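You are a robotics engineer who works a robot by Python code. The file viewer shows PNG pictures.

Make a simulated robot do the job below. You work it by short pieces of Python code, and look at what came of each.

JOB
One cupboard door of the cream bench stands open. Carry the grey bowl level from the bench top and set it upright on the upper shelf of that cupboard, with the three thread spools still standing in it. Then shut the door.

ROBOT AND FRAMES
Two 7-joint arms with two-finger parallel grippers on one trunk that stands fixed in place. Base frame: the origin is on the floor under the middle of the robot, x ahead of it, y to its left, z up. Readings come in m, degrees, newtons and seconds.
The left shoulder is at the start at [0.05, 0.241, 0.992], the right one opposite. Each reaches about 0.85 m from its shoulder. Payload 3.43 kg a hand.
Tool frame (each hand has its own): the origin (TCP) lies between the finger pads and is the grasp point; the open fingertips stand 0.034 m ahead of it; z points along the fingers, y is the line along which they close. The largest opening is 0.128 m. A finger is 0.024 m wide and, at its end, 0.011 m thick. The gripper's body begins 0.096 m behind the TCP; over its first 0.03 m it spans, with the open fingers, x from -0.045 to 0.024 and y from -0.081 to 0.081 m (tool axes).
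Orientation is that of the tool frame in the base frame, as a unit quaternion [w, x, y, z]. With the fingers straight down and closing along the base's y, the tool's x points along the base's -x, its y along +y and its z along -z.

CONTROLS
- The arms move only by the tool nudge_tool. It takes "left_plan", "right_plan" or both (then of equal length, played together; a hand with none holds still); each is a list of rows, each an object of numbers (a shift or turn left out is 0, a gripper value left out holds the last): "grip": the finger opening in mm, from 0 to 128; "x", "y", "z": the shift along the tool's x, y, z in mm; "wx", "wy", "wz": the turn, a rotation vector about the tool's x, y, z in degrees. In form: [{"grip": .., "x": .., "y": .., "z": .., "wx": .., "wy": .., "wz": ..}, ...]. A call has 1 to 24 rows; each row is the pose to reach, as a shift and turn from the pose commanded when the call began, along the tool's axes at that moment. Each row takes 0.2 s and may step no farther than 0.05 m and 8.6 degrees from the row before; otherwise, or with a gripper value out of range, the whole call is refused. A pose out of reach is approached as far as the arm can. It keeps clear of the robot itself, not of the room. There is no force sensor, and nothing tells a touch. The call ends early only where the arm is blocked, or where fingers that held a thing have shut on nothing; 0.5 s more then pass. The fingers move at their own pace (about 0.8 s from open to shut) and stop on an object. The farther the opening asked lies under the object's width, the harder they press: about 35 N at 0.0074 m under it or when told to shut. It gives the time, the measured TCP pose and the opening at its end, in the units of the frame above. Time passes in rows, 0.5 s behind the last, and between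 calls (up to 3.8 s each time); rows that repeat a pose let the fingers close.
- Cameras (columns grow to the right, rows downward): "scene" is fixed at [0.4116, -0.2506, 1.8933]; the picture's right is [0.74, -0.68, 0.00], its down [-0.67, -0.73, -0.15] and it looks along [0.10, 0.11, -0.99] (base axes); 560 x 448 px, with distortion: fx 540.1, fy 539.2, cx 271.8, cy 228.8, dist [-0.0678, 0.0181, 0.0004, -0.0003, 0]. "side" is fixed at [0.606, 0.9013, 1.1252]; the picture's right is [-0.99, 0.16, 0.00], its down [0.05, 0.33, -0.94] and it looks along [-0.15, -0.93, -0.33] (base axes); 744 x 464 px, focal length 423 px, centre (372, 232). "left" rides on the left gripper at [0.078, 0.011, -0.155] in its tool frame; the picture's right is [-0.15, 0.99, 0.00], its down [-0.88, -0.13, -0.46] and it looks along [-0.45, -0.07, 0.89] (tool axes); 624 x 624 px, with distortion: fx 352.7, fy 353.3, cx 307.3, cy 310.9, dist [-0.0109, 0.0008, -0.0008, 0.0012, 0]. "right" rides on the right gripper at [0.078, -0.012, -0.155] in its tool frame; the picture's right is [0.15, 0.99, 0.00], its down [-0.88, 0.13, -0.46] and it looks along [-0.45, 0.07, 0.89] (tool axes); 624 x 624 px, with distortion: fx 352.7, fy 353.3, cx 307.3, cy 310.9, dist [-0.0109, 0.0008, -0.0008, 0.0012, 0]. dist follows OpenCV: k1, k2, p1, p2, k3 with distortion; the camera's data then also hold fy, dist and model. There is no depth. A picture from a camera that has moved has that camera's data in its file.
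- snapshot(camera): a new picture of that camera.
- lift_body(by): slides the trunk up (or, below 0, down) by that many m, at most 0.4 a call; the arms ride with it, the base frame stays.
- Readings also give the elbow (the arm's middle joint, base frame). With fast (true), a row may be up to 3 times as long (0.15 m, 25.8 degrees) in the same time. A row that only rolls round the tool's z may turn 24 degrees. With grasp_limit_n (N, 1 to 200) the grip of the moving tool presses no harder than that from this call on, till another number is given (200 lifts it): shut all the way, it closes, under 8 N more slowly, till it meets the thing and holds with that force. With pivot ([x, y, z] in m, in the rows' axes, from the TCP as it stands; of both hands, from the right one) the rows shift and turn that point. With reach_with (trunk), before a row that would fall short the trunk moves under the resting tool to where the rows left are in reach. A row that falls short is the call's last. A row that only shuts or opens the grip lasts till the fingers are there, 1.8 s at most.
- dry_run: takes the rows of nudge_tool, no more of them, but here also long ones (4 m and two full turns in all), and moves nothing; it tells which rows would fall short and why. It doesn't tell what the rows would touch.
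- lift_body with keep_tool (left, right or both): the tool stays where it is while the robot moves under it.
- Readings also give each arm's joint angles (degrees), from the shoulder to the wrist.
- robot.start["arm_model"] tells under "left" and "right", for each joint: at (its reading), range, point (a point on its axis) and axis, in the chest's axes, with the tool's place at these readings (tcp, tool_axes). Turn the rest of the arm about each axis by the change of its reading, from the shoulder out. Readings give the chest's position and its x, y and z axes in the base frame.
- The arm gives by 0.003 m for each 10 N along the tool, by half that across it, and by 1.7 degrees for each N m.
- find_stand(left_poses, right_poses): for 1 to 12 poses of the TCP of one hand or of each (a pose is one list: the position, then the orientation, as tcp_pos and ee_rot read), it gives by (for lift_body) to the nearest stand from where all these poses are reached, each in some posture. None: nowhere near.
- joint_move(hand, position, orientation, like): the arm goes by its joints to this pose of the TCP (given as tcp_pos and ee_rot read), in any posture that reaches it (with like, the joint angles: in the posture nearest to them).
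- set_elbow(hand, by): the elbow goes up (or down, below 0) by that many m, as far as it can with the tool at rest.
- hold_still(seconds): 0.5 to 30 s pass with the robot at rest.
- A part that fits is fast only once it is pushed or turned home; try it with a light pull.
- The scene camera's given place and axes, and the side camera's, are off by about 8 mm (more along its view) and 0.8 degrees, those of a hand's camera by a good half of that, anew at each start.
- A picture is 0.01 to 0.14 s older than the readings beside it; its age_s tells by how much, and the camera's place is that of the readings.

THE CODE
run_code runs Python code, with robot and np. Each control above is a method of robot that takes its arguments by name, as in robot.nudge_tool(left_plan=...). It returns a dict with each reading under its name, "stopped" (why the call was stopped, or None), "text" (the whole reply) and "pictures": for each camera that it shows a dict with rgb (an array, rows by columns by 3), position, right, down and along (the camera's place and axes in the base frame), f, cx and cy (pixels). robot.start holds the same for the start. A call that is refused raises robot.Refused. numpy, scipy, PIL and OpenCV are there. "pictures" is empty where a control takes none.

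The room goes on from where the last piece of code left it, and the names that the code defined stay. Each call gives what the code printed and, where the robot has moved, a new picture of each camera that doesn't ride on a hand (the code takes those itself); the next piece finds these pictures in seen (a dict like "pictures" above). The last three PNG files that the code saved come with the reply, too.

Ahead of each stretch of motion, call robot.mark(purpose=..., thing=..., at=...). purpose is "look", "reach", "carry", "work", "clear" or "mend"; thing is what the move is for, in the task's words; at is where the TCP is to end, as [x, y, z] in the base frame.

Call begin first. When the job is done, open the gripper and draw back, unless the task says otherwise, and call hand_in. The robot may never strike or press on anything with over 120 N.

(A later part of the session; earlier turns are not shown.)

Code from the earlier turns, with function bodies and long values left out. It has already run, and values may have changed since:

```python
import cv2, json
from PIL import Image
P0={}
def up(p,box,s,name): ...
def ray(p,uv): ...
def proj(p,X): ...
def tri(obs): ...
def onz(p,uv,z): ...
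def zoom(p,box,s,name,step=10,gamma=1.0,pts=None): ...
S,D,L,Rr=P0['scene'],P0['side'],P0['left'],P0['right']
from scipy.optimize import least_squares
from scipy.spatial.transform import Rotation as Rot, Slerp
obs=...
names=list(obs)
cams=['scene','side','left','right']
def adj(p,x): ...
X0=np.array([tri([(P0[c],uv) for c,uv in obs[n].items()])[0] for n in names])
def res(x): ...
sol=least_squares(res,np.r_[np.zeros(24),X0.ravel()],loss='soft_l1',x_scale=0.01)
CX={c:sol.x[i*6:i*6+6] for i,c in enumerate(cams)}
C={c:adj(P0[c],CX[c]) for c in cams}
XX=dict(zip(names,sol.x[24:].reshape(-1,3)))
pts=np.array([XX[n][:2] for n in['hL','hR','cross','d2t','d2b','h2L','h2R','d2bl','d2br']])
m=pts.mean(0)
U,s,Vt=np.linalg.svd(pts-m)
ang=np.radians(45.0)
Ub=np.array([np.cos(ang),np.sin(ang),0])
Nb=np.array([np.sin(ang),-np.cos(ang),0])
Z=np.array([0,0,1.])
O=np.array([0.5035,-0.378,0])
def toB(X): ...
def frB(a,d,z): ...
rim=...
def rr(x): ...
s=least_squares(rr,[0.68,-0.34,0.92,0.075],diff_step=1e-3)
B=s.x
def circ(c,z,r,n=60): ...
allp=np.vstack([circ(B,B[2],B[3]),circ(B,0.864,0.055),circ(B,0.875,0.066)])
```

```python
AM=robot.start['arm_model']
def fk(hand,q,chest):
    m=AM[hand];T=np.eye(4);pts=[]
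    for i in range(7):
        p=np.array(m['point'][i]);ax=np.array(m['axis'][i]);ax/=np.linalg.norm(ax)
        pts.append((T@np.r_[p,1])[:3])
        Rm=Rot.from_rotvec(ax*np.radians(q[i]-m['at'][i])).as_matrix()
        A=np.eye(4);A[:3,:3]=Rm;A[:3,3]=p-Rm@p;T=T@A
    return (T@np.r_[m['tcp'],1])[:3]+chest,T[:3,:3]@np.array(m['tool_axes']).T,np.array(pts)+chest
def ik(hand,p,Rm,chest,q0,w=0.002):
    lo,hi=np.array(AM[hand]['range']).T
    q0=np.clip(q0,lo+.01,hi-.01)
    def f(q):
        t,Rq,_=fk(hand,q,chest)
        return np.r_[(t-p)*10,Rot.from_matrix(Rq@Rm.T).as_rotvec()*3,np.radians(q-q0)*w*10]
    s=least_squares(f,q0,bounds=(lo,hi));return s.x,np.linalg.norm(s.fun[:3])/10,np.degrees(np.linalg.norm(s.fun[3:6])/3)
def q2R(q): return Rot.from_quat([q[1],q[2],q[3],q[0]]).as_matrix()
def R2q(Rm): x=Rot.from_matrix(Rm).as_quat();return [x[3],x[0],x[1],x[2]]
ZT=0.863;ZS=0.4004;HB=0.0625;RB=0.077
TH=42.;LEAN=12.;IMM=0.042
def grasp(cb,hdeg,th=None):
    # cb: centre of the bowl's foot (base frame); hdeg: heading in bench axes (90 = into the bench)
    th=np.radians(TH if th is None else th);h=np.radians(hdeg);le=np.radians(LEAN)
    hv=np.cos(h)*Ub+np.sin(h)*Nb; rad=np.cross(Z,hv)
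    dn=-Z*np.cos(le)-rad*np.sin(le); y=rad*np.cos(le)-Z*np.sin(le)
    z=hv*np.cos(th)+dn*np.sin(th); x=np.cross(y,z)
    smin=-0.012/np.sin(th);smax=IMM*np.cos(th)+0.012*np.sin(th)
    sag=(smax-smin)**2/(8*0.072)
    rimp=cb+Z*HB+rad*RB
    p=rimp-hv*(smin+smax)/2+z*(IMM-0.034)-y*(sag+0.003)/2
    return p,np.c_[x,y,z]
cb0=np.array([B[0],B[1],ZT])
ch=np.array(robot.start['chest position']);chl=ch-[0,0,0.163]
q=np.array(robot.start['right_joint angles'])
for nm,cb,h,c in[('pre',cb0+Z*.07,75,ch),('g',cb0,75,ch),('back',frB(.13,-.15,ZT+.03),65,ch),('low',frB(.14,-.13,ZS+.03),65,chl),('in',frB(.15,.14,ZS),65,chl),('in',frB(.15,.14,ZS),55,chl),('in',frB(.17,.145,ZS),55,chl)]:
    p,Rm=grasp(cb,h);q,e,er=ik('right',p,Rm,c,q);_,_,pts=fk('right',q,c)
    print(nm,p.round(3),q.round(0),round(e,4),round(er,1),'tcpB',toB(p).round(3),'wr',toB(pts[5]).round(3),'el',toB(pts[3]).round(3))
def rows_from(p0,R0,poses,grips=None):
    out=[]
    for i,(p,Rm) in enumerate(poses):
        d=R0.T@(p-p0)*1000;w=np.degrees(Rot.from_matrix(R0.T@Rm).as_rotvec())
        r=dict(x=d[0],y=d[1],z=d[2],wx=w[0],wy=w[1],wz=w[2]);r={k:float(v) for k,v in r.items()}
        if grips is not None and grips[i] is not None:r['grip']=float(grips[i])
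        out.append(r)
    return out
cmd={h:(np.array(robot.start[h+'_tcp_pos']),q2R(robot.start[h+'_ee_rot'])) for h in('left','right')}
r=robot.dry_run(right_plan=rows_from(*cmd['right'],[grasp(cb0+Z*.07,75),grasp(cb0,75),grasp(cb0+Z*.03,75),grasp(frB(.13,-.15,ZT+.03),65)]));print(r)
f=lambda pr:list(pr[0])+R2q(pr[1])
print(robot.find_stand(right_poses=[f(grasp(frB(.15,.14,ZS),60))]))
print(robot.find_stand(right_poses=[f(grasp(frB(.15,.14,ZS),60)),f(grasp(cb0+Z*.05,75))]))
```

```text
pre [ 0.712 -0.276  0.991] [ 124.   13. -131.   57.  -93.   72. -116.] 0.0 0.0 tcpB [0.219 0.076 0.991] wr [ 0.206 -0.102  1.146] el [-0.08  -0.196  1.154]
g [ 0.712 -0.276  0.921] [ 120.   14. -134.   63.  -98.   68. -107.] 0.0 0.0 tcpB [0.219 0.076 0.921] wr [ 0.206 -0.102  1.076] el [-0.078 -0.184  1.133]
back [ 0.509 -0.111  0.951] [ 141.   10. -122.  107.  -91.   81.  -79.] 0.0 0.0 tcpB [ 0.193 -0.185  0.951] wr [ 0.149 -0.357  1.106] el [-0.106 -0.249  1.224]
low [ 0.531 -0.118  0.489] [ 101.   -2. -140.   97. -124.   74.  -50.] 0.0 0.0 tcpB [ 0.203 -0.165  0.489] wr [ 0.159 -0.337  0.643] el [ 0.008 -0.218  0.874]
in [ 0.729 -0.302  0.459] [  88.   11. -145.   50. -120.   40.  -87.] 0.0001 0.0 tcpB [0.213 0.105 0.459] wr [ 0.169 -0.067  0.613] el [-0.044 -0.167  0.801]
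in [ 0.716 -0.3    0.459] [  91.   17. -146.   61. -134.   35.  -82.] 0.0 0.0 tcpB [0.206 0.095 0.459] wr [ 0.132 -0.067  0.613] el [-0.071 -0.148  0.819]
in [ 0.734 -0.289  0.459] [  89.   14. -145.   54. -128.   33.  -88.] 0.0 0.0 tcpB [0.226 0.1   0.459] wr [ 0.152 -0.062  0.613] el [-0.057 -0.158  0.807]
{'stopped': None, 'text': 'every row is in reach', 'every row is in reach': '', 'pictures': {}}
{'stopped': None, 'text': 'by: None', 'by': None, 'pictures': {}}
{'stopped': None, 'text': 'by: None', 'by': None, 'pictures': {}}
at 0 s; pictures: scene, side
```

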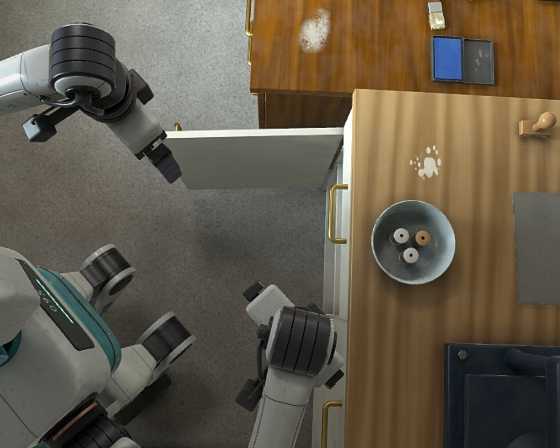

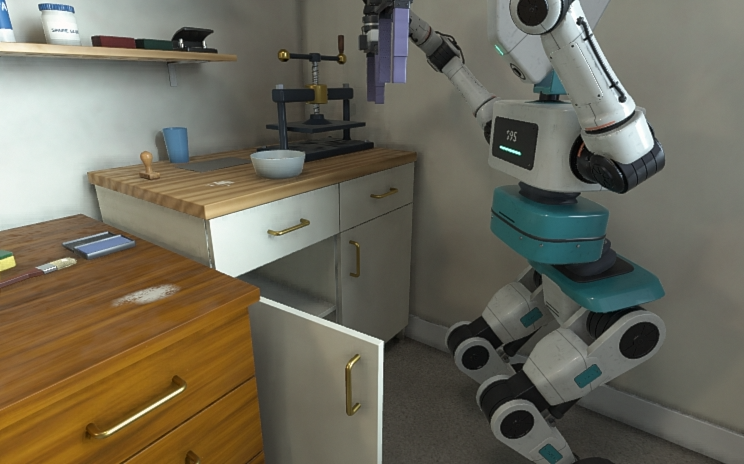

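```python
for th in(42,30):
  for h in(75,60,45):
    o=[]
    for a,d in[(.11,.12),(.15,.12),(.11,.14),(.15,.14),(.15,0.05),(.15,-.12)]:
        o.append(robot.find_stand(right_poses=[f(grasp(frB(a,d,ZS),h,th))])['by'])
    print(th,h,o)
for dz in(.163,.15,.12,0):
    r=robot.dry_run(right_plan=rows_from(*cmd['right'],[grasp(cb0+Z*.07,75),grasp(cb0,75),grasp(cb0+Z*.03,75),grasp(frB(.13,-.15,ZT+.03),65),grasp(frB(.14,-.13,ZS+.03+dz),60),grasp(frB(.15,.14,ZS+.02+dz),60),grasp(frB(.15,.14,ZS+dz),60)]));print(dz,r['text'])
```

```text
42 75 [None, None, None, None, -0.1, -0.1]
42 60 [-0.1, -0.1, -0.1, None, -0.1, -0.1]
42 45 [-0.1, -0.1, -0.1, -0.1, -0.1, -0.1]
30 75 [-0.1, None, None, None, -0.1, -0.1]
30 60 [-0.1, -0.1, -0.1, -0.1, -0.1, -0.1]
30 45 [-0.1, -0.1, -0.1, -0.1, -0.1, -0.1]
0.163 every row is in reach
0.15 every row is in reach
0.12 every row is in reach
0 right hand would fall short: row 6, 7 (row 6: the arm is stretched; short by 0.023 m and 0.0 degrees; the last pose is in reach with the trunk moved by -0.15 m; with reach_with the robot looks for a place from which the rows are in reach)
at 0 s; pictures: scene, side
```

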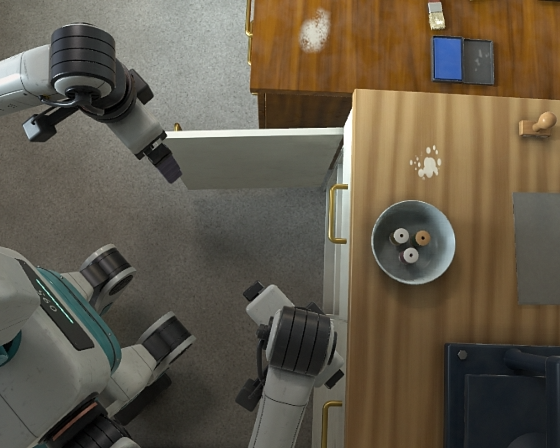

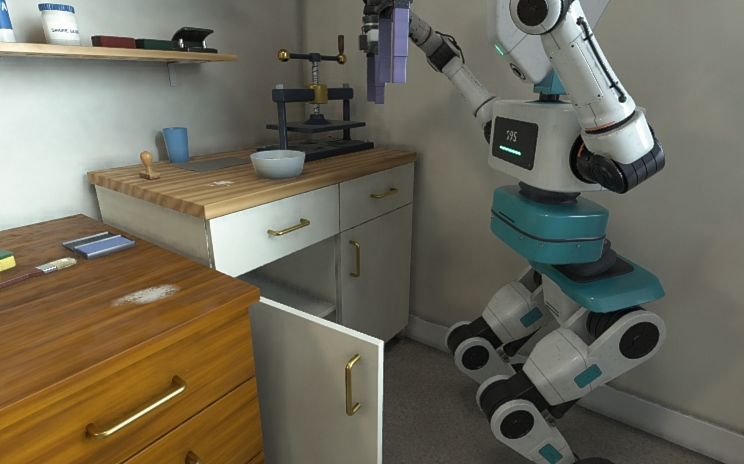

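```python
p0,R0=cmd['right']
tp=np.array([[sx*.012,sy*y,z] for sx in(1,-1) for sy in(-1,1) for y,z in[(.064,.034),(.075,.034),(.064,0),(.075,0),(.082,0),(.064,-.03),(.082,-.03),(.064,-.06)]])
W=p0+tp@R0.T
zoom(P0['right'],(0,220,624,460),2,'a.png',20,0.7,proj(P0['right'],W))
zoom(P0['right'],(0,220,624,460),2,'b.png',20,0.7,proj(C['right'],W))
print(proj(P0['right'],W[::8]),proj(C['right'],W[::8]))
pl,Rl=cmd['left']
zoom(C['side'],(260,0,480,170),5,'c.png',10,0.7,proj(C['side'],np.vstack([W,pl+tp@Rl.T])))
print('press corner',toB(onz(C['scene'],(446,343.5),0.89)),'platen',toB(onz(C['scene'],(465,374),0.96)), 'col',toB(tri([(C['scene'],(553,362)),(C['side'],(279,86))])[0]))
```

```text
[[196.7662993  250.64643566]
 [421.70273088 282.20326066]
 [196.54550475 290.22841845]
 [410.09814256 318.66455081]] [[193.69849449 255.37371998]
 [411.66789648 286.32881139]
 [193.61475284 293.32424354]
 [400.6252557  321.18710077]]
press corner [-0.03067539  0.1713921   0.89      ] platen [-0.07703128  0.18190451  0.96      ] col [-0.03556747  0.26608428  1.1046    ]
at 0 s; pictures: a.png, b.png, c.png
```

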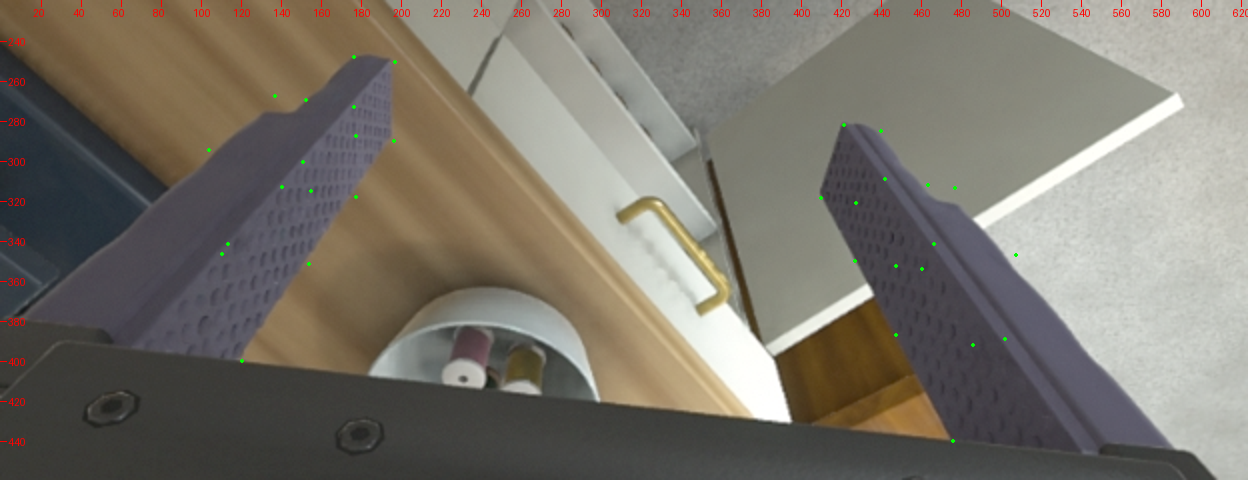

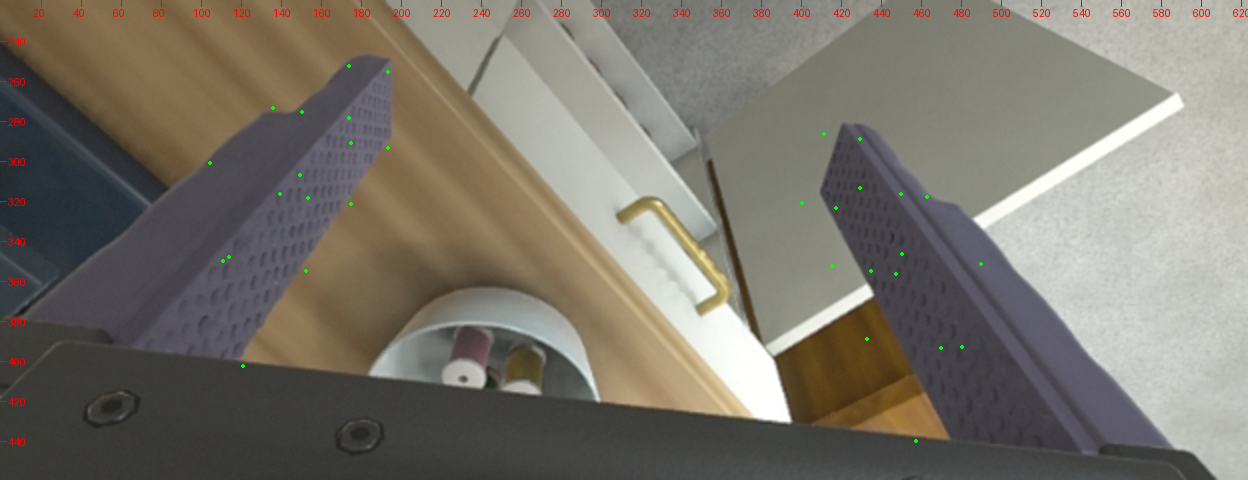

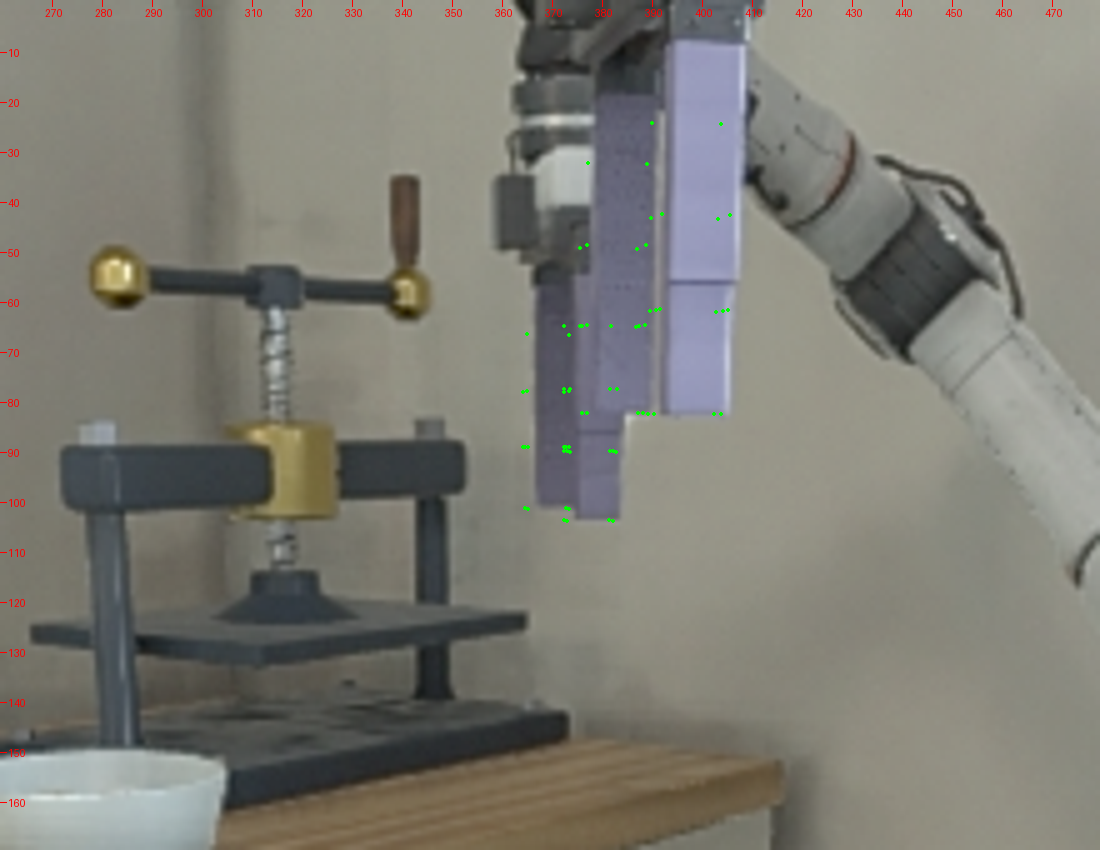

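```python
def tile(specs,name):
    ims=[]
    for sp in specs:
        zoom(*sp[:3],'/tmp/t.png',*sp[3:]);ims.append(np.array(Image.open('/tmp/t.png')))
    H=max(i.shape[0] for i in ims)
    Image.fromarray(np.hstack([np.pad(i,((0,H-i.shape[0]),(0,4),(0,0))) for i in ims])).save(name)
tile([(P0['right'],(170,240,210,300),8,10,.7),(P0['right'],(400,270,440,330),8,10,.7),(P0['left'],(175,260,215,320),8,10,.7),(P0['left'],(415,225,455,285),8,10,.7)],'a.png')
zoom(C['scene'],(130,110,210,200),10,'b.png',10,0.7,proj(C['scene'],pl+tp@Rl.T))
print(proj(P0['left'],(pl+tp@Rl.T)[::8]))
```

```text
[[195.79567681 278.30938435]
 [419.22384487 246.64339356]
 [207.15820409 314.64169002]
 [419.33985435 286.17159648]]
at 0 s; pictures: t.png, a.png, b.png
```

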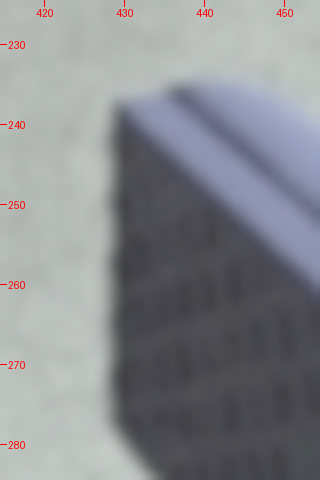

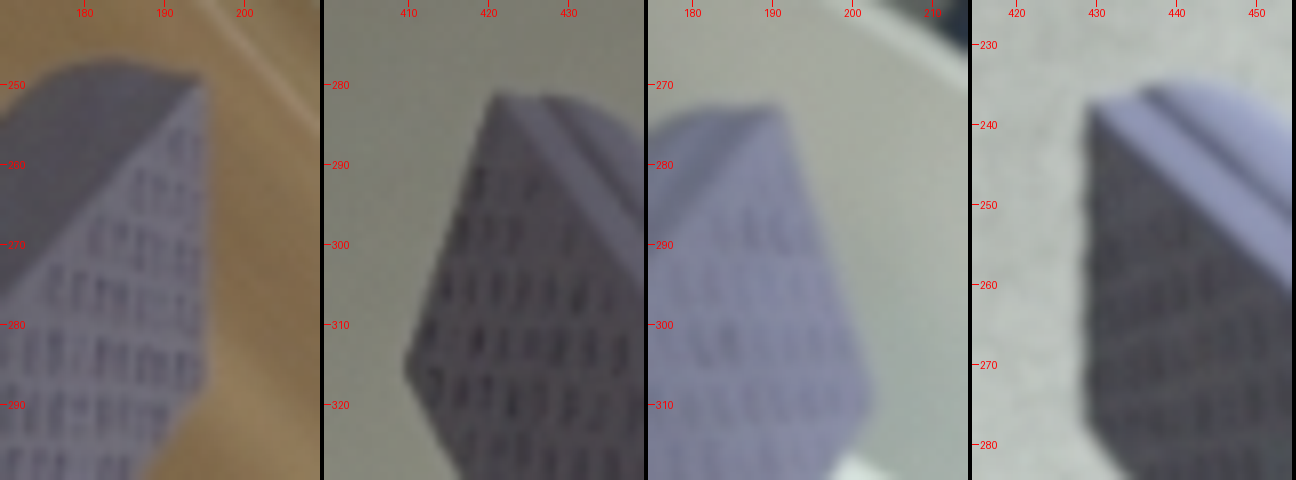

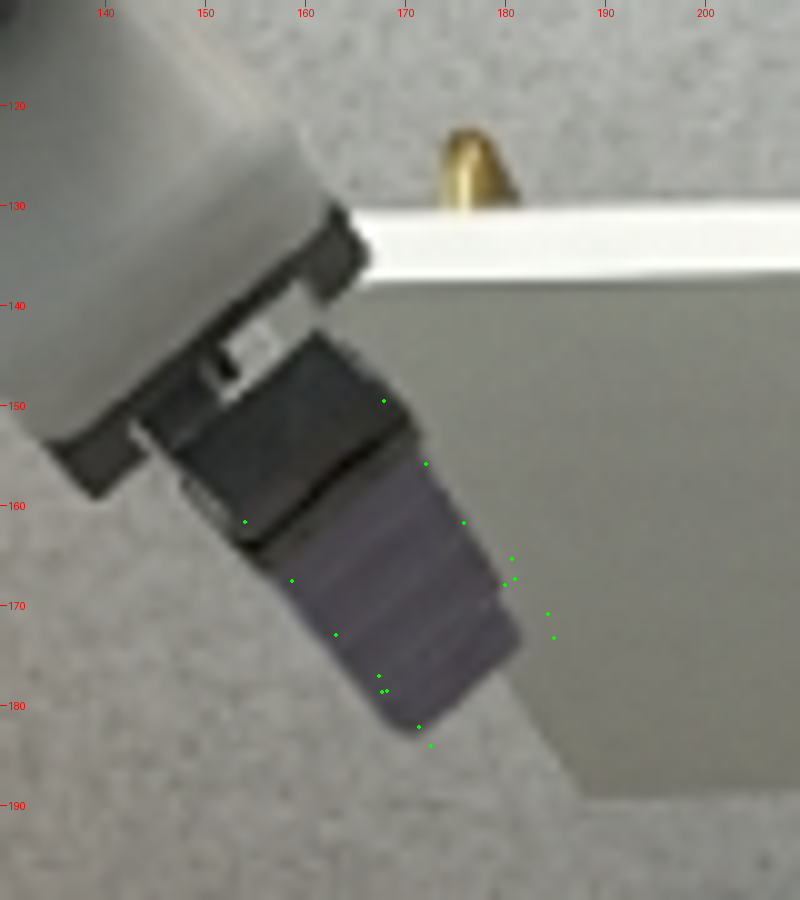

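```python
TIP=np.array([[.0118,-.064,.034],[.0118,.064,.034],[-.0118,-.064,.034],[-.0118,.064,.034]])
tipuv={'right':[(195.3,249),(420.3,281),(195.3,288),(409.3,316.3)],'left':[(191,272.3),(428.5,237),(203,309.7),(428.3,277.5)]}
known=[('right',p0+TIP@R0.T,np.array(tipuv['right']),1.0),('left',pl+TIP@Rl.T,np.array(tipuv['left']),1.0),
('side',[pl+Rl@[0,.072,.034],p0+R0@[0,.072,.034]],np.array([(398.8,82.3),(379,103.3)]),0.8),
('scene',[pl+Rl@[0,-.074,.034]],np.array([(176,178.7)]),1.2)]
def res2(x):
    r=list(res(x))
    for c,Wp,uv,s in known:
        i=cams.index(c);r+=list(((proj(adj(P0[c],x[i*6:i*6+6]),Wp)-uv)/s).ravel())
    return np.array(r)
sol2=least_squares(res2,sol.x,loss='soft_l1',f_scale=2,x_scale=0.01)
print(sol2.cost, len(sol2.fun), sol2.fun[-22:].round(1))
CX={c:sol2.x[i*6:i*6+6] for i,c in enumerate(cams)}
for c in cams: print(c,CX[c][:3].round(4),np.degrees(CX[c][3:]).round(2))
C={c:adj(P0[c],CX[c]) for c in cams}
XX=dict(zip(names,sol2.x[24:].reshape(-1,3)))
for n in names: print(n,toB(XX[n]).round(4),[ (proj(C[c],XX[n])[0]-uv).round(1).tolist() for c,uv in obs[n].items()])
s=least_squares(rr,B,diff_step=1e-3);print(s.x,s.fun.round(1),toB(s.x[:3]));B=s.x
```

```text
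27.230169496259794 155 [ 0.2  0.  -0.1  0.1 -0.  -0.1 -0.6  0.4  0.6 -1.1 -0.4  0.1  0.7 -0.6
 -0.6  1.2  0.1 -0.6  0.1 -0.6 -0.4 -0.2]
scene [ 0.0025 -0.0013 -0.0042] [-0.35 -0.06 -0.01]
side [ 0.0062  0.0004 -0.0045] [0.14 0.13 0.1 ]
left [ 0.0065 -0.0016 -0.0088] [-0.17 -0.34 -0.09]
right [-0.0013 -0.0003 -0.0004] [ 0.23 -0.63  0.21]
topc [0.4669 0.0025 0.86  ] [[0.1, -0.1], [0.1, 0.0]]
hL [0.2904 0.0045 0.7467] [[-0.2, 0.1], [0.7, 0.1], [0.1, 0.6], [-0.1, 0.1]]
hR [0.1706 0.0054 0.7467] [[-0.0, 0.2], [-0.0, -0.0], [0.1, 0.2]]
cross [0.0025 0.0072 0.661 ] [[-0.0, -0.2], [-0.1, 0.4], [0.1, -0.9]]
dto [ 0.4193 -0.446   0.6603] [[-1.6, 0.4], [-0.2, -0.7], [0.1, -0.3]]
dti [ 0.4028 -0.4439  0.66  ] [[0.1, 0.3], [-0.0, -0.1]]
dbi [ 0.4034 -0.4434  0.0984] [[0.3, -0.6], [-0.4, -0.0]]
dhto [0.4537 0.0026 0.6599] [[-0.7, 0.3], [-0.3, 0.3], [0.0, 0.5]]
dhti [0.4354 0.0014 0.6598] [[-0.4, 0.4], [0.5, -0.2]]
shR [0.0129 0.0299 0.396 ] [[-0.9, -0.1], [0.0, -0.7]]
shL [0.435  0.0267 0.396 ] [[-0.1, -0.0], [0.1, 0.1]]
d2t [-0.0472  0.0044  0.6138] [[0.5, 0.4], [-0.2, 0.3], [0.2, 0.2]]
d2b [-0.0467  0.0046  0.4948] [[0.4, 0.2], [-0.2, 0.1]]
h2L [-0.1667  0.0059  0.7469] [[0.3, -0.4], [-0.5, 0.2], [0.0, -0.5]]
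h2R [-0.2864  0.0065  0.7468] [[-0.9, 0.1], [0.1, -0.2]]
d2bl [0.0011 0.0066 0.0983] [[0.5, -0.0], [-0.2, 0.8]]
d2br [-0.4461  0.0023  0.0982] [[0.7, -0.4], [-0.0, 0.3]]
spool [0.1297 0.1027 0.9078] [[0.1, 0.1], [0.1, 0.0]]
chestc [ 0.5066 -0.215   0.7382] [[0.7, -0.1], [0.7, 0.1], [0.3, 0.1]]
[ 0.68513557 -0.34285264  0.92072559  0.07704749] [ 0.1 -0.2  0.1 -0.6  1.  -0.7  0.4 -0.6 -0.2 -0.5  0.5 -1.   0.  -0.1
 -0.  -0.  -0.4  0.8  0.2  0.2] [0.15328868 0.10358281 0.92072559]
at 0 s; pictures: none, as the robot has not moved
```

```python
O=O+0.0015*Ub+0.005*Nb
ZT=0.8595;ZS=0.396;HB=0.0615;IMM=0.044
cb0=np.array([B[0],B[1],ZT])
# hand camera mounts in the tool frame
MT={}
for h in('left','right'):
    p_,R_=cmd[h];MT[h]=dict(dp=R_.T@CX[h][:3],dr=R_.T@CX[h][3:])
last=robot.start
def snap(c):
    r=robot.snapshot(camera=c);p=r['pictures'][c]
    if c in('left','right'):
        R_=q2R(last[c+'_ee_rot']);return adj(p,np.r_[R_@MT[c]['dp'],R_@MT[c]['dr']])
    return adj(p,CX[c])
def ease(n):
    t=np.arange(1,n+1)/n;return 0.5-0.5*np.cos(np.pi*t)
def bez(P,s):
    P=[np.array(p,float) for p in P]
    while len(P)>1:P=[a*(1-s)+b*s for a,b in zip(P,P[1:])]
    return P[0]
def rint(Ra,Rb,s): return Ra@Rot.from_rotvec(Rot.from_matrix(Ra.T@Rb).as_rotvec()*s).as_matrix()
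def show(r,hands=('right',)):
    print('t',r['time_s'],'stopped',r['stopped'],'chest',r['chest position'])
    for h in hands:
        p=np.array(r[h+'_tcp_pos']);Rm=q2R(r[h+'_ee_rot'])
        print(h,p,'B',toB(p).round(4),'err mm',((p-cmd[h][0])*1000).round(1),'deg',np.degrees(Rot.from_matrix(Rm@cmd[h][1].T).as_rotvec()).round(2),'w',r[h+'_gripper_width'],r[h+'_joint angles'],'elB',toB(r[h+'_elbow']).round(3))
def go(right=None,left=None,rg=None,lg=None,dry=False,**kw):
    global last
    a={}
    if right is not None:a['right_plan']=rows_from(*cmd['right'],right,rg)
    if left is not None:a['left_plan']=rows_from(*cmd['left'],left,lg)
    if dry: return robot.dry_run(**a)['text']
    r=robot.nudge_tool(**a,**kw);last=r
    if right is not None:cmd['right']=right[-1]
    if left is not None:cmd['left']=left[-1]
    show(r,[h for h,v in(('right',right),('left',left)) if v is not None])
    if r['stopped'] or 'short' in r['text']:print(r['text'])
    return r
pg,Rg=grasp(cb0,70)
hv=np.cos(np.radians(70))*Ub+np.sin(np.radians(70))*Nb;rad=np.cross(Z,hv)
upw=Z*np.cos(np.radians(LEAN))+rad*np.sin(np.radians(LEAN))
ppre=pg+upw*0.055-hv*0.01
pa,Ra=cmd['right']
N=14
path=[(bez([pa,pa+(ppre-pa)*[.45,.45,.3],ppre+upw*.04-hv*.05,ppre],s),rint(Ra,Rg,s)) for s in ease(N)]
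gr=[128+(26-128)*min(1,(i+1)/10) for i in range(N)]
t=go(right=path,rg=gr,dry=True);print(t)
if t.startswith('every'):
    robot.mark(purpose='reach',thing='grey bowl',at=[float(v) for v in pg])
    r=go(right=path,rg=gr)
    print(r['pictures'].keys())
    P1={c:snap(c) for c in cams}
    mdl=np.vstack([circ(B,B[2],B[3]),circ(B,ZT+.012,0.066)])
    zoom(P1['right'],(0,0,624,480),2,'a.png',20,.8,proj(P1['right'],mdl))
    tile([(P1['scene'],(330,150,480,310),4,20,.8,proj(P1['scene'],np.vstack([mdl[:60],ppre+(TIP*[1,.013/.064,1])@Rg.T]))),(P1['side'],(230,90,330,190),6,10,.8,proj(P1['side'],np.vstack([mdl[:60],ppre+(TIP*[1,.013/.064,1])@Rg.T])))],'b.png')
```

```text
every row is in reach
t 3.2 stopped None chest [-0.0012, -0.0006, 0.9921]
right [ 0.7081 -0.2626  0.966 ] B [0.2248 0.0581 0.966 ] err mm [ 0.7 -0.6 -3.2] deg [ 0.26  0.11 -0.02] w 0.0259 [122.1, 18.0, -124.8, 65.3, -101.2, 71.8, -113.7] elB [-0.097 -0.18   1.141]
dict_keys([])
at 3 s; pictures: scene, side, a.png, t.png, b.png
```

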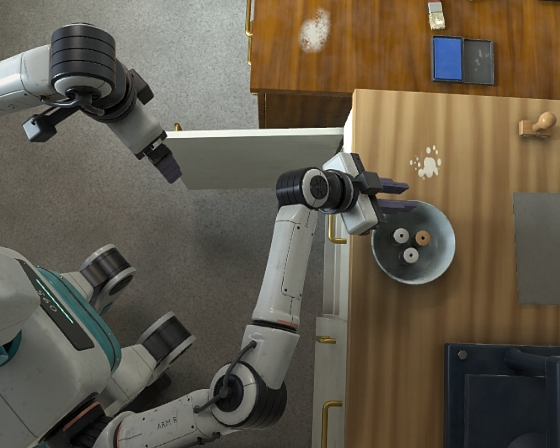

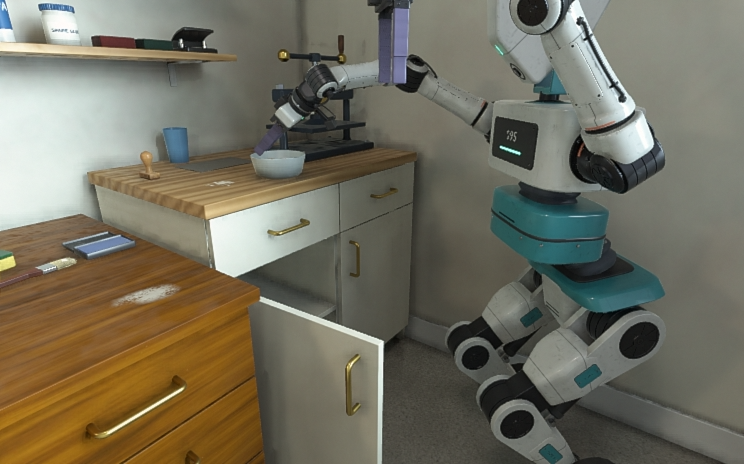

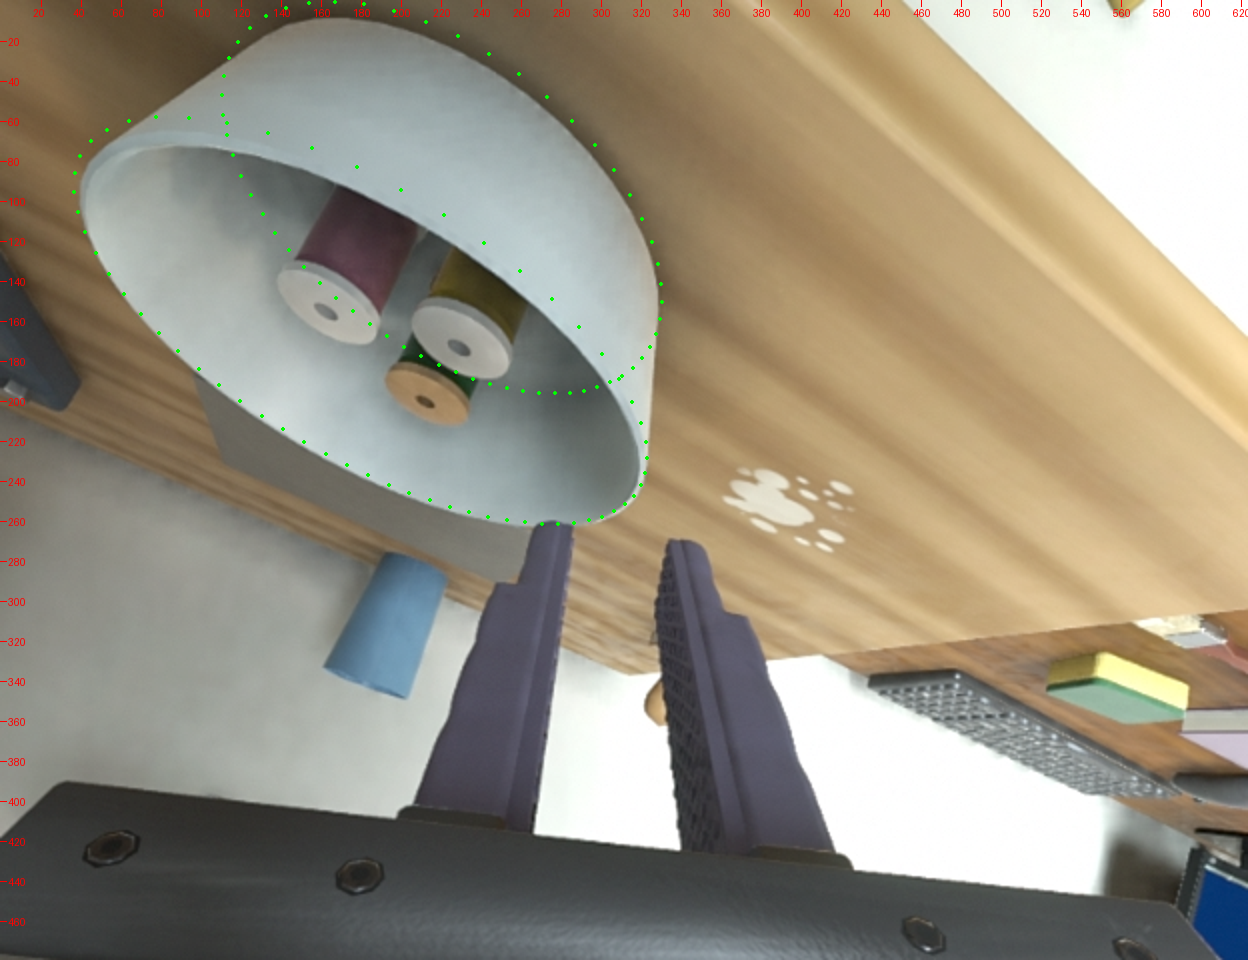

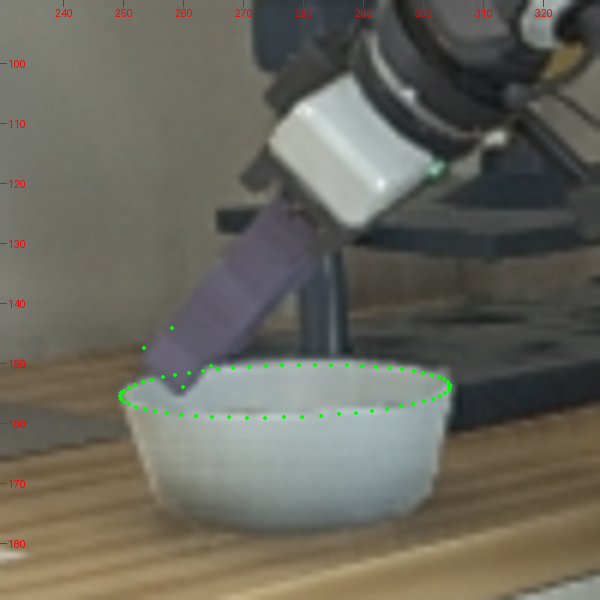

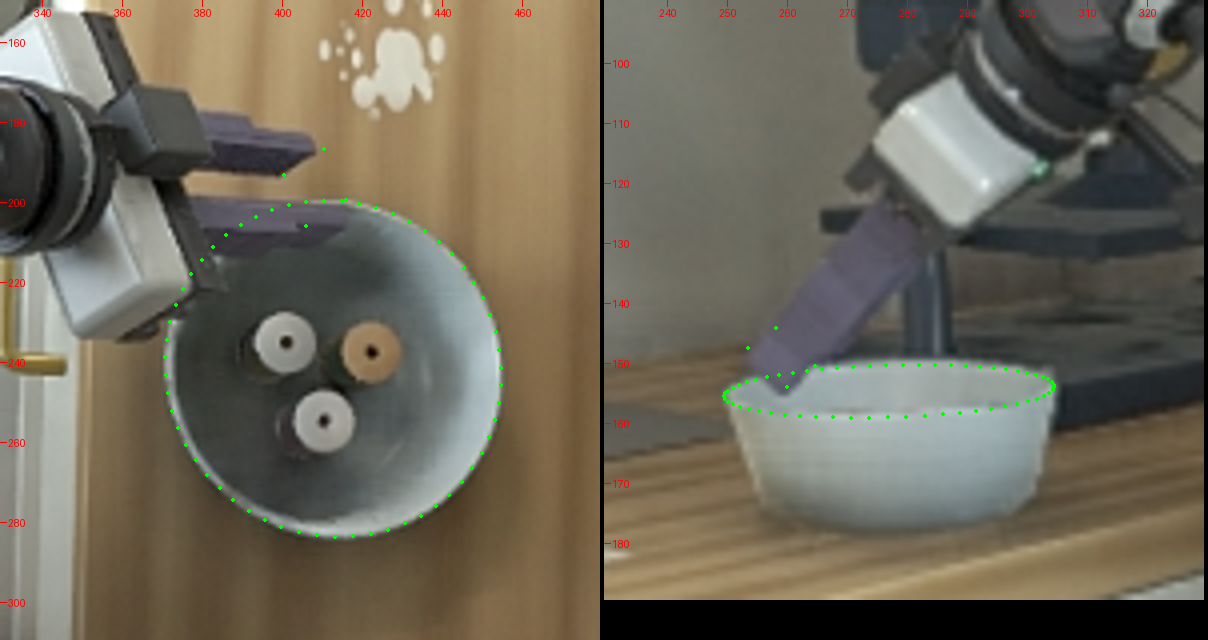

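```python
from scipy.ndimage import map_coordinates, gaussian_filter
r=robot.snapshot(camera='right');print(r['text'])
def refine(p,pts,w=4):
    g=gaussian_filter(p['rgb'].astype(float),(0.8,0.8,0));pts=np.array(pts,float);out=[]
    T=np.gradient(pts,axis=0);T/=np.linalg.norm(T,axis=1)[:,None]
    for q_,t in zip(pts,T):
        n=np.array([-t[1],t[0]]);s=np.arange(-w,w+.01,.1);xy=q_+s[:,None]*n
        v=np.array([map_coordinates(g[...,k],[xy[:,1],xy[:,0]],order=3) for k in range(3)])
        e=np.linalg.norm(np.gradient(v,axis=1),axis=0);out.append(xy[e.argmax()])
    return np.array(out)
H=P1['right']
far=refine(H,np.array([(85,175),(80,205),(90,240),(112,278),(150,328),(197,377),(245,412),(300,446),(350,472),(400,493),(450,509),(500,521),(600,520),(630,503),(645,478)])/2-.5)
near=refine(H,np.array([(130,149),(170,144),(210,147),(250,155),(300,171),(350,190),(400,214),(450,244),(500,279),(550,321),(600,373),(625,412),(638,450)])/2-.5,3)
sil1=refine(H,np.array([(120,135),(150,114),(180,93),(210,72),(240,51)])/2-.5)
sil2=refine(H,np.array([(649,430),(652,400),(654,370),(657,340),(659,315)])/2-.5)
low=refine(H,np.array([(270,32),(300,22),(340,18),(380,21),(430,36),(480,60),(530,95),(580,143),(620,197),(648,250),(658,290)])/2-.5)
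zoom(H,(0,0,380,300),3,'a.png',20,.8,np.vstack([far,near,sil1,sil2,low]))
sp=[tri([(H,a),(P1['scene'],b)]) for a,b in[((162.5,155.3),(410.5,254.7)),((229,173.7),(401,235)),((212,200.3),(422.3,237.5))]];print(sp)
def cres(p,uvs,c,z,r_):
    pp=proj(p,circ(c,z,r_,1500)).astype(np.float32)
    return [cv2.pointPolygonTest(pp,(float(u),float(v)),True) for u,v in uvs]
def rr2(x):
    r=cres(H,far,x,x[2],x[3])+cres(H,near,x,x[2],x[3]-x[4])
    for c in('scene','side'): r+=cres(C[c],rim[c],x,x[2],x[3])
    return np.r_[r,(x[4]-.002)/.0005]
s=least_squares(rr2,np.r_[B,.002],diff_step=1e-3);print(s.x,s.fun.round(1));B2=s.x
# wall: closest approach of the silhouette rays to the axis -> cone
for sl in(sil1,sil2):
    o,v=ray(H,sl);n=np.linalg.svd(v)[2][2];print('wall slope',np.degrees(np.arcsin(abs(n[2]))),'r at rim',abs((B2[:3]-o)@n)/np.hypot(*n[:2]))
pm=np.array(last['right_tcp_pos']);Rm=q2R(last['right_ee_rot'])
print(proj(H,pm+(TIP*[1,.013/.064,1])@Rm.T))
print('splash',tri([(H,(420,243.3)),(P1['scene'],(427.8,149.8))]),tri([(H,(414.5,267)),(P1['scene'],(438.7,161.5))]))
zoom(H,(340,220,440,290),8,'b.png',10,1)
```

```text
taken
[(array([ 0.6683, -0.3581,  0.9092]), [0.0009, 0.0009]), (array([ 0.6805, -0.3202,  0.9097]), [0.0006, 0.0006]), (array([ 0.7068, -0.3502,  0.9091]), [0.0009, 0.0009])]
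[ 0.68625299 -0.34272577  0.92228707  0.07614922  0.00204625] [-0.3  0.   0.7  0.3 -0.1 -0.3 -0.2 -0.2 -0.2 -0.3 -0.1 -0.2  1.5  1.6
 -0.9 -1.1  1.4  0.7  0.5 -0.   0.2  0.2  0.  -0.1 -0.1 -0.2 -0.3 -1.4
 -0.9 -0.   0.3 -1.6  0.6 -0.3 -0.  -1.9  0.1 -1.  -0.2 -0.5  0.1]
wall slope 13.34900008130718 r at rim 0.07649978543741902
wall slope 13.618349734183 r at rim 0.07702151249193909
[[288.37519126 259.37098117]
 [333.73839102 265.86015455]
 [283.40425202 296.81068202]
 [326.47159321 302.6456788 ]]
splash (array([ 0.865 , -0.2402,  0.8308]), [0.002, 0.002]) (array([ 0.8559, -0.2554,  0.8585]), [0.0151, 0.0151])
at 3 s; pictures: a.png, b.png
```

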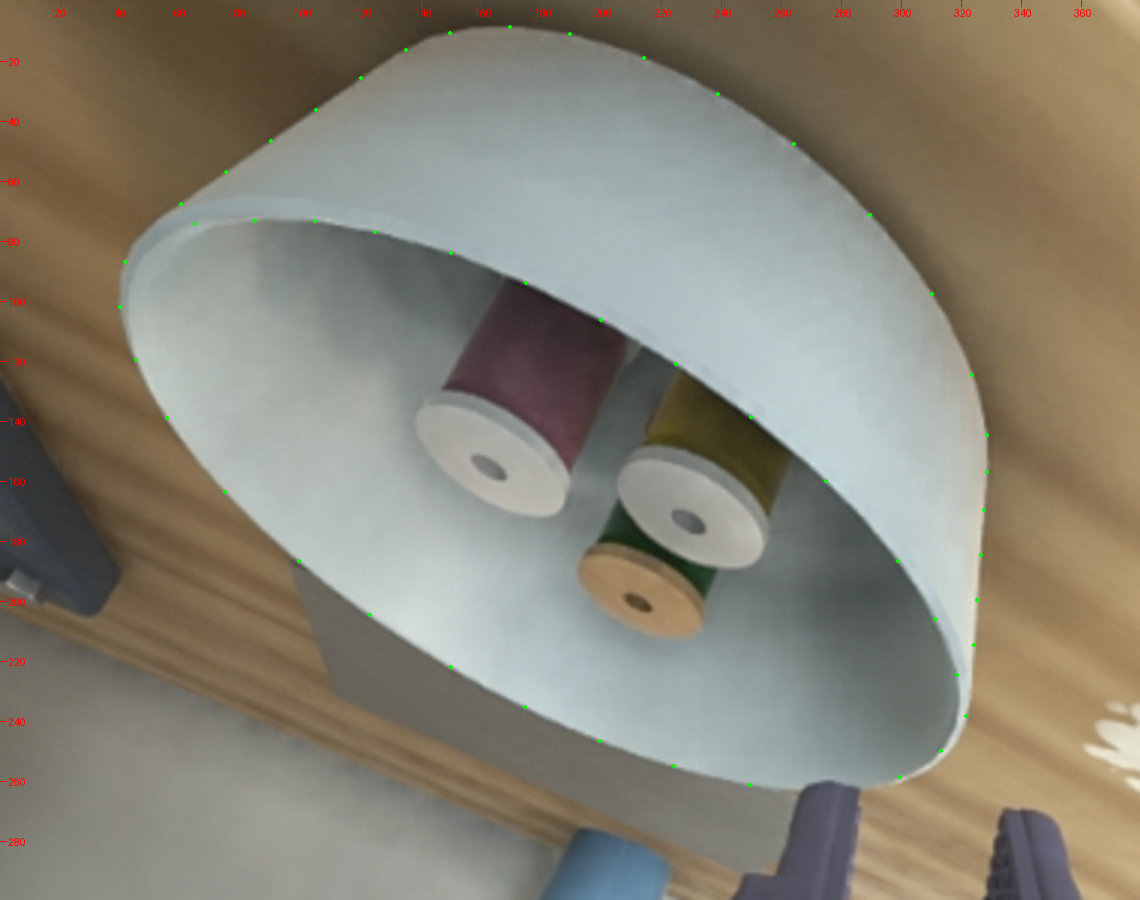

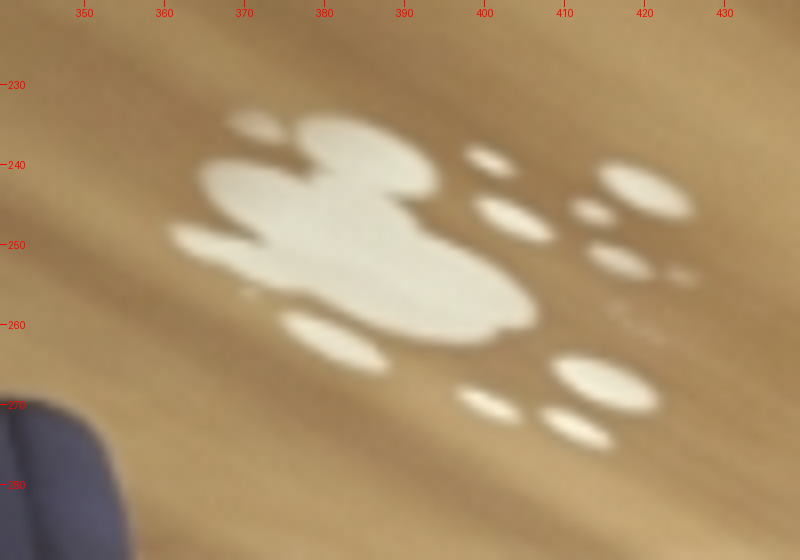

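```python
for a,b in[((420,243.3),(410.7,162)),((415,267.3),(427.8,149.8)),((381.3,262.2),(438.7,161.5))]:print(tri([(H,a),(P1['scene'],b)]))
LEAN=13.4;RB=0.0767;HB=0.062;ZT=0.860
cb0=np.array([B2[0],B2[1],ZT])
pg,Rg=grasp(cb0,70)
pg=pg+np.array([-.0005,.0005,.0015])
pa,Ra=cmd['right']
N=7
path=[(bez([pa,pg+upw*.035,pg],s),rint(Ra,Rg,min(1,s*2))) for s in ease(N)]
robot.mark(purpose='reach',thing='grey bowl',at=[float(v) for v in pg])
r=go(right=path)
P2={c:snap(c) for c in cams}
mdl=np.vstack([circ(B2,B2[2],B2[3]),circ(B2,ZT+.014,0.065),[s_[0] for s_ in sp]])
zoom(P2['right'],(0,0,624,480),2,'a.png',20,.8,proj(P2['right'],mdl))
def tile(specs,name):
    import io
    ims=[]
    for sp_ in specs:
        zoom(*sp_[:3],name,*sp_[3:]);ims.append(np.array(Image.open(name)))
    Hh=max(i.shape[0] for i in ims)
    Image.fromarray(np.hstack([np.pad(i,((0,Hh-i.shape[0]),(0,4),(0,0))) for i in ims])).save(name)
tile([(P2['scene'],(330,150,480,310),4,20,.8,proj(P2['scene'],mdl[:60])),(P2['side'],(230,90,330,190),6,10,.8)],'b.png')
```

```text
(array([ 0.8086, -0.2335,  0.8634]), [0.0, 0.0])
(array([ 0.8516, -0.2389,  0.8632]), [0.0002, 0.0002])
(array([ 0.8509, -0.2701,  0.8632]), [0.0001, 0.0001])
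t 4.9 stopped None chest [0.0009, -0.0002, 0.9917]
right [ 0.7112 -0.2778  0.9158] B [0.2162 0.071  0.9158] err mm [-0.9 -1.4 -2.2] deg [-0.01  0.18 -0.03] w 0.0259 [116.7, 20.4, -124.0, 67.5, -107.6, 70.6, -110.9] elB [-0.101 -0.163  1.113]
at 5 s; pictures: scene, side, a.png, b.png
```

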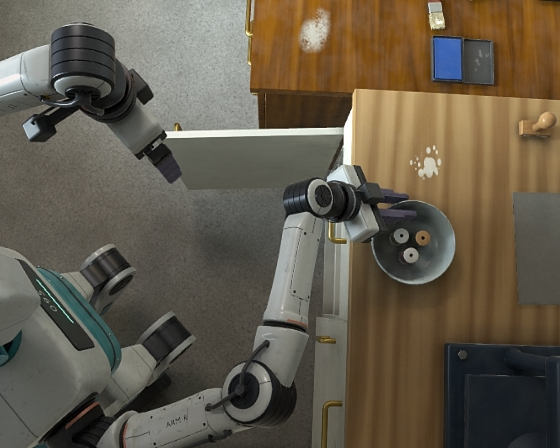

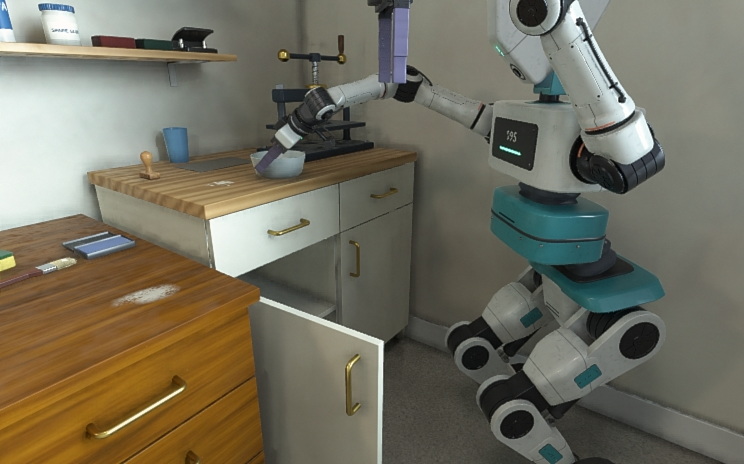

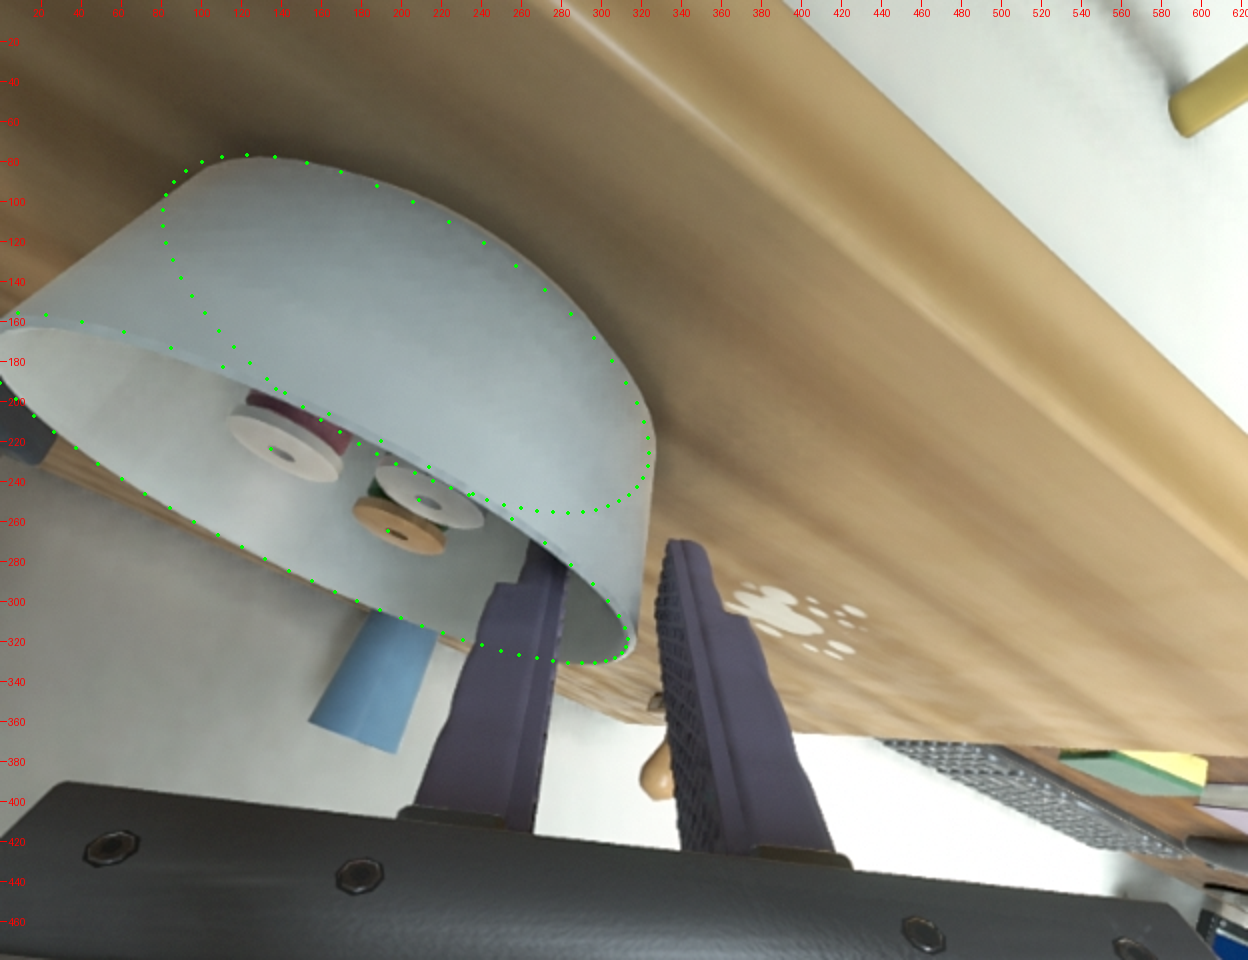

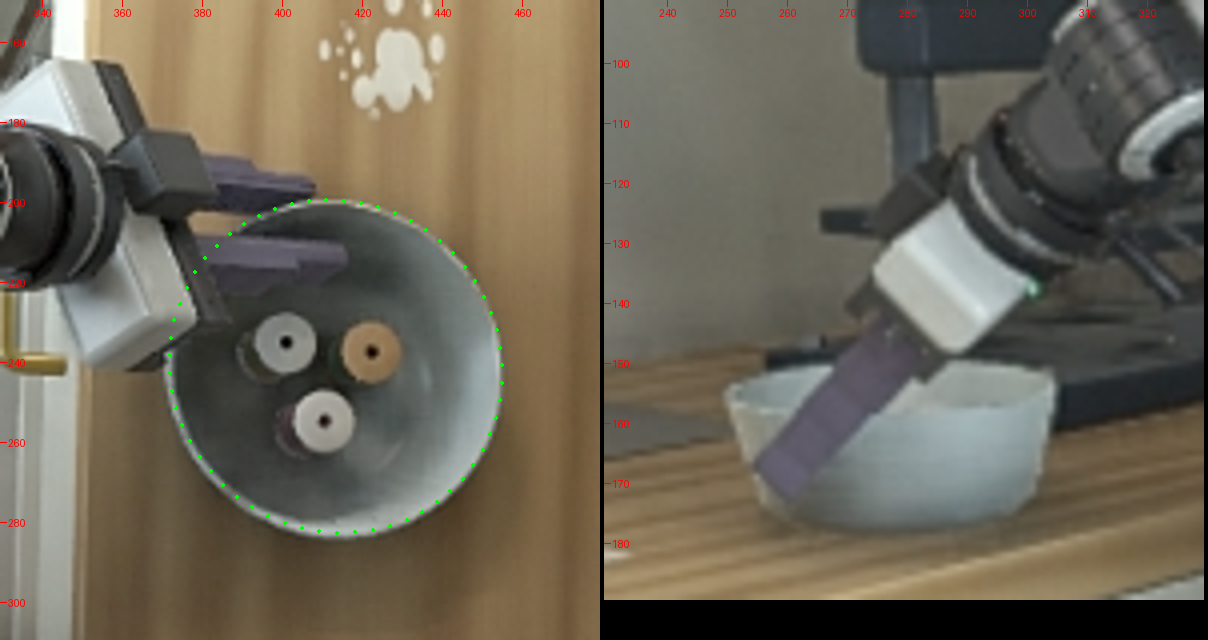

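```python
pg2=pg+rad*0.0018
robot.mark(purpose='reach',thing='grey bowl',at=[float(v) for v in pg2])
r=go(right=[(pg2,Rg),(pg2,Rg)],rg=[16,0])
P3={c:snap(c) for c in cams};rg_=r
zoom(P3['right'],(0,0,624,480),2,'a.png',20,.8,proj(P3['right'],mdl))
tile([(P3['scene'],(330,150,480,310),4,20,.8,proj(P3['scene'],mdl[:60])),(P3['side'],(230,90,330,190),6,10,.8)],'b.png')
```

```text
t 5.8 stopped None chest [0.0009, -0.0002, 0.9917]
right [ 0.7138 -0.2764  0.9173] B [0.219  0.0719 0.9173] err mm [ 1.  -1.6 -0.7] deg [0.01 0.04 0.12] w 0.0079 [116.5, 20.1, -123.9, 67.0, -107.6, 70.5, -110.9] elB [-0.1   -0.166  1.114]
at 6 s; pictures: scene, side, a.png, b.png
```

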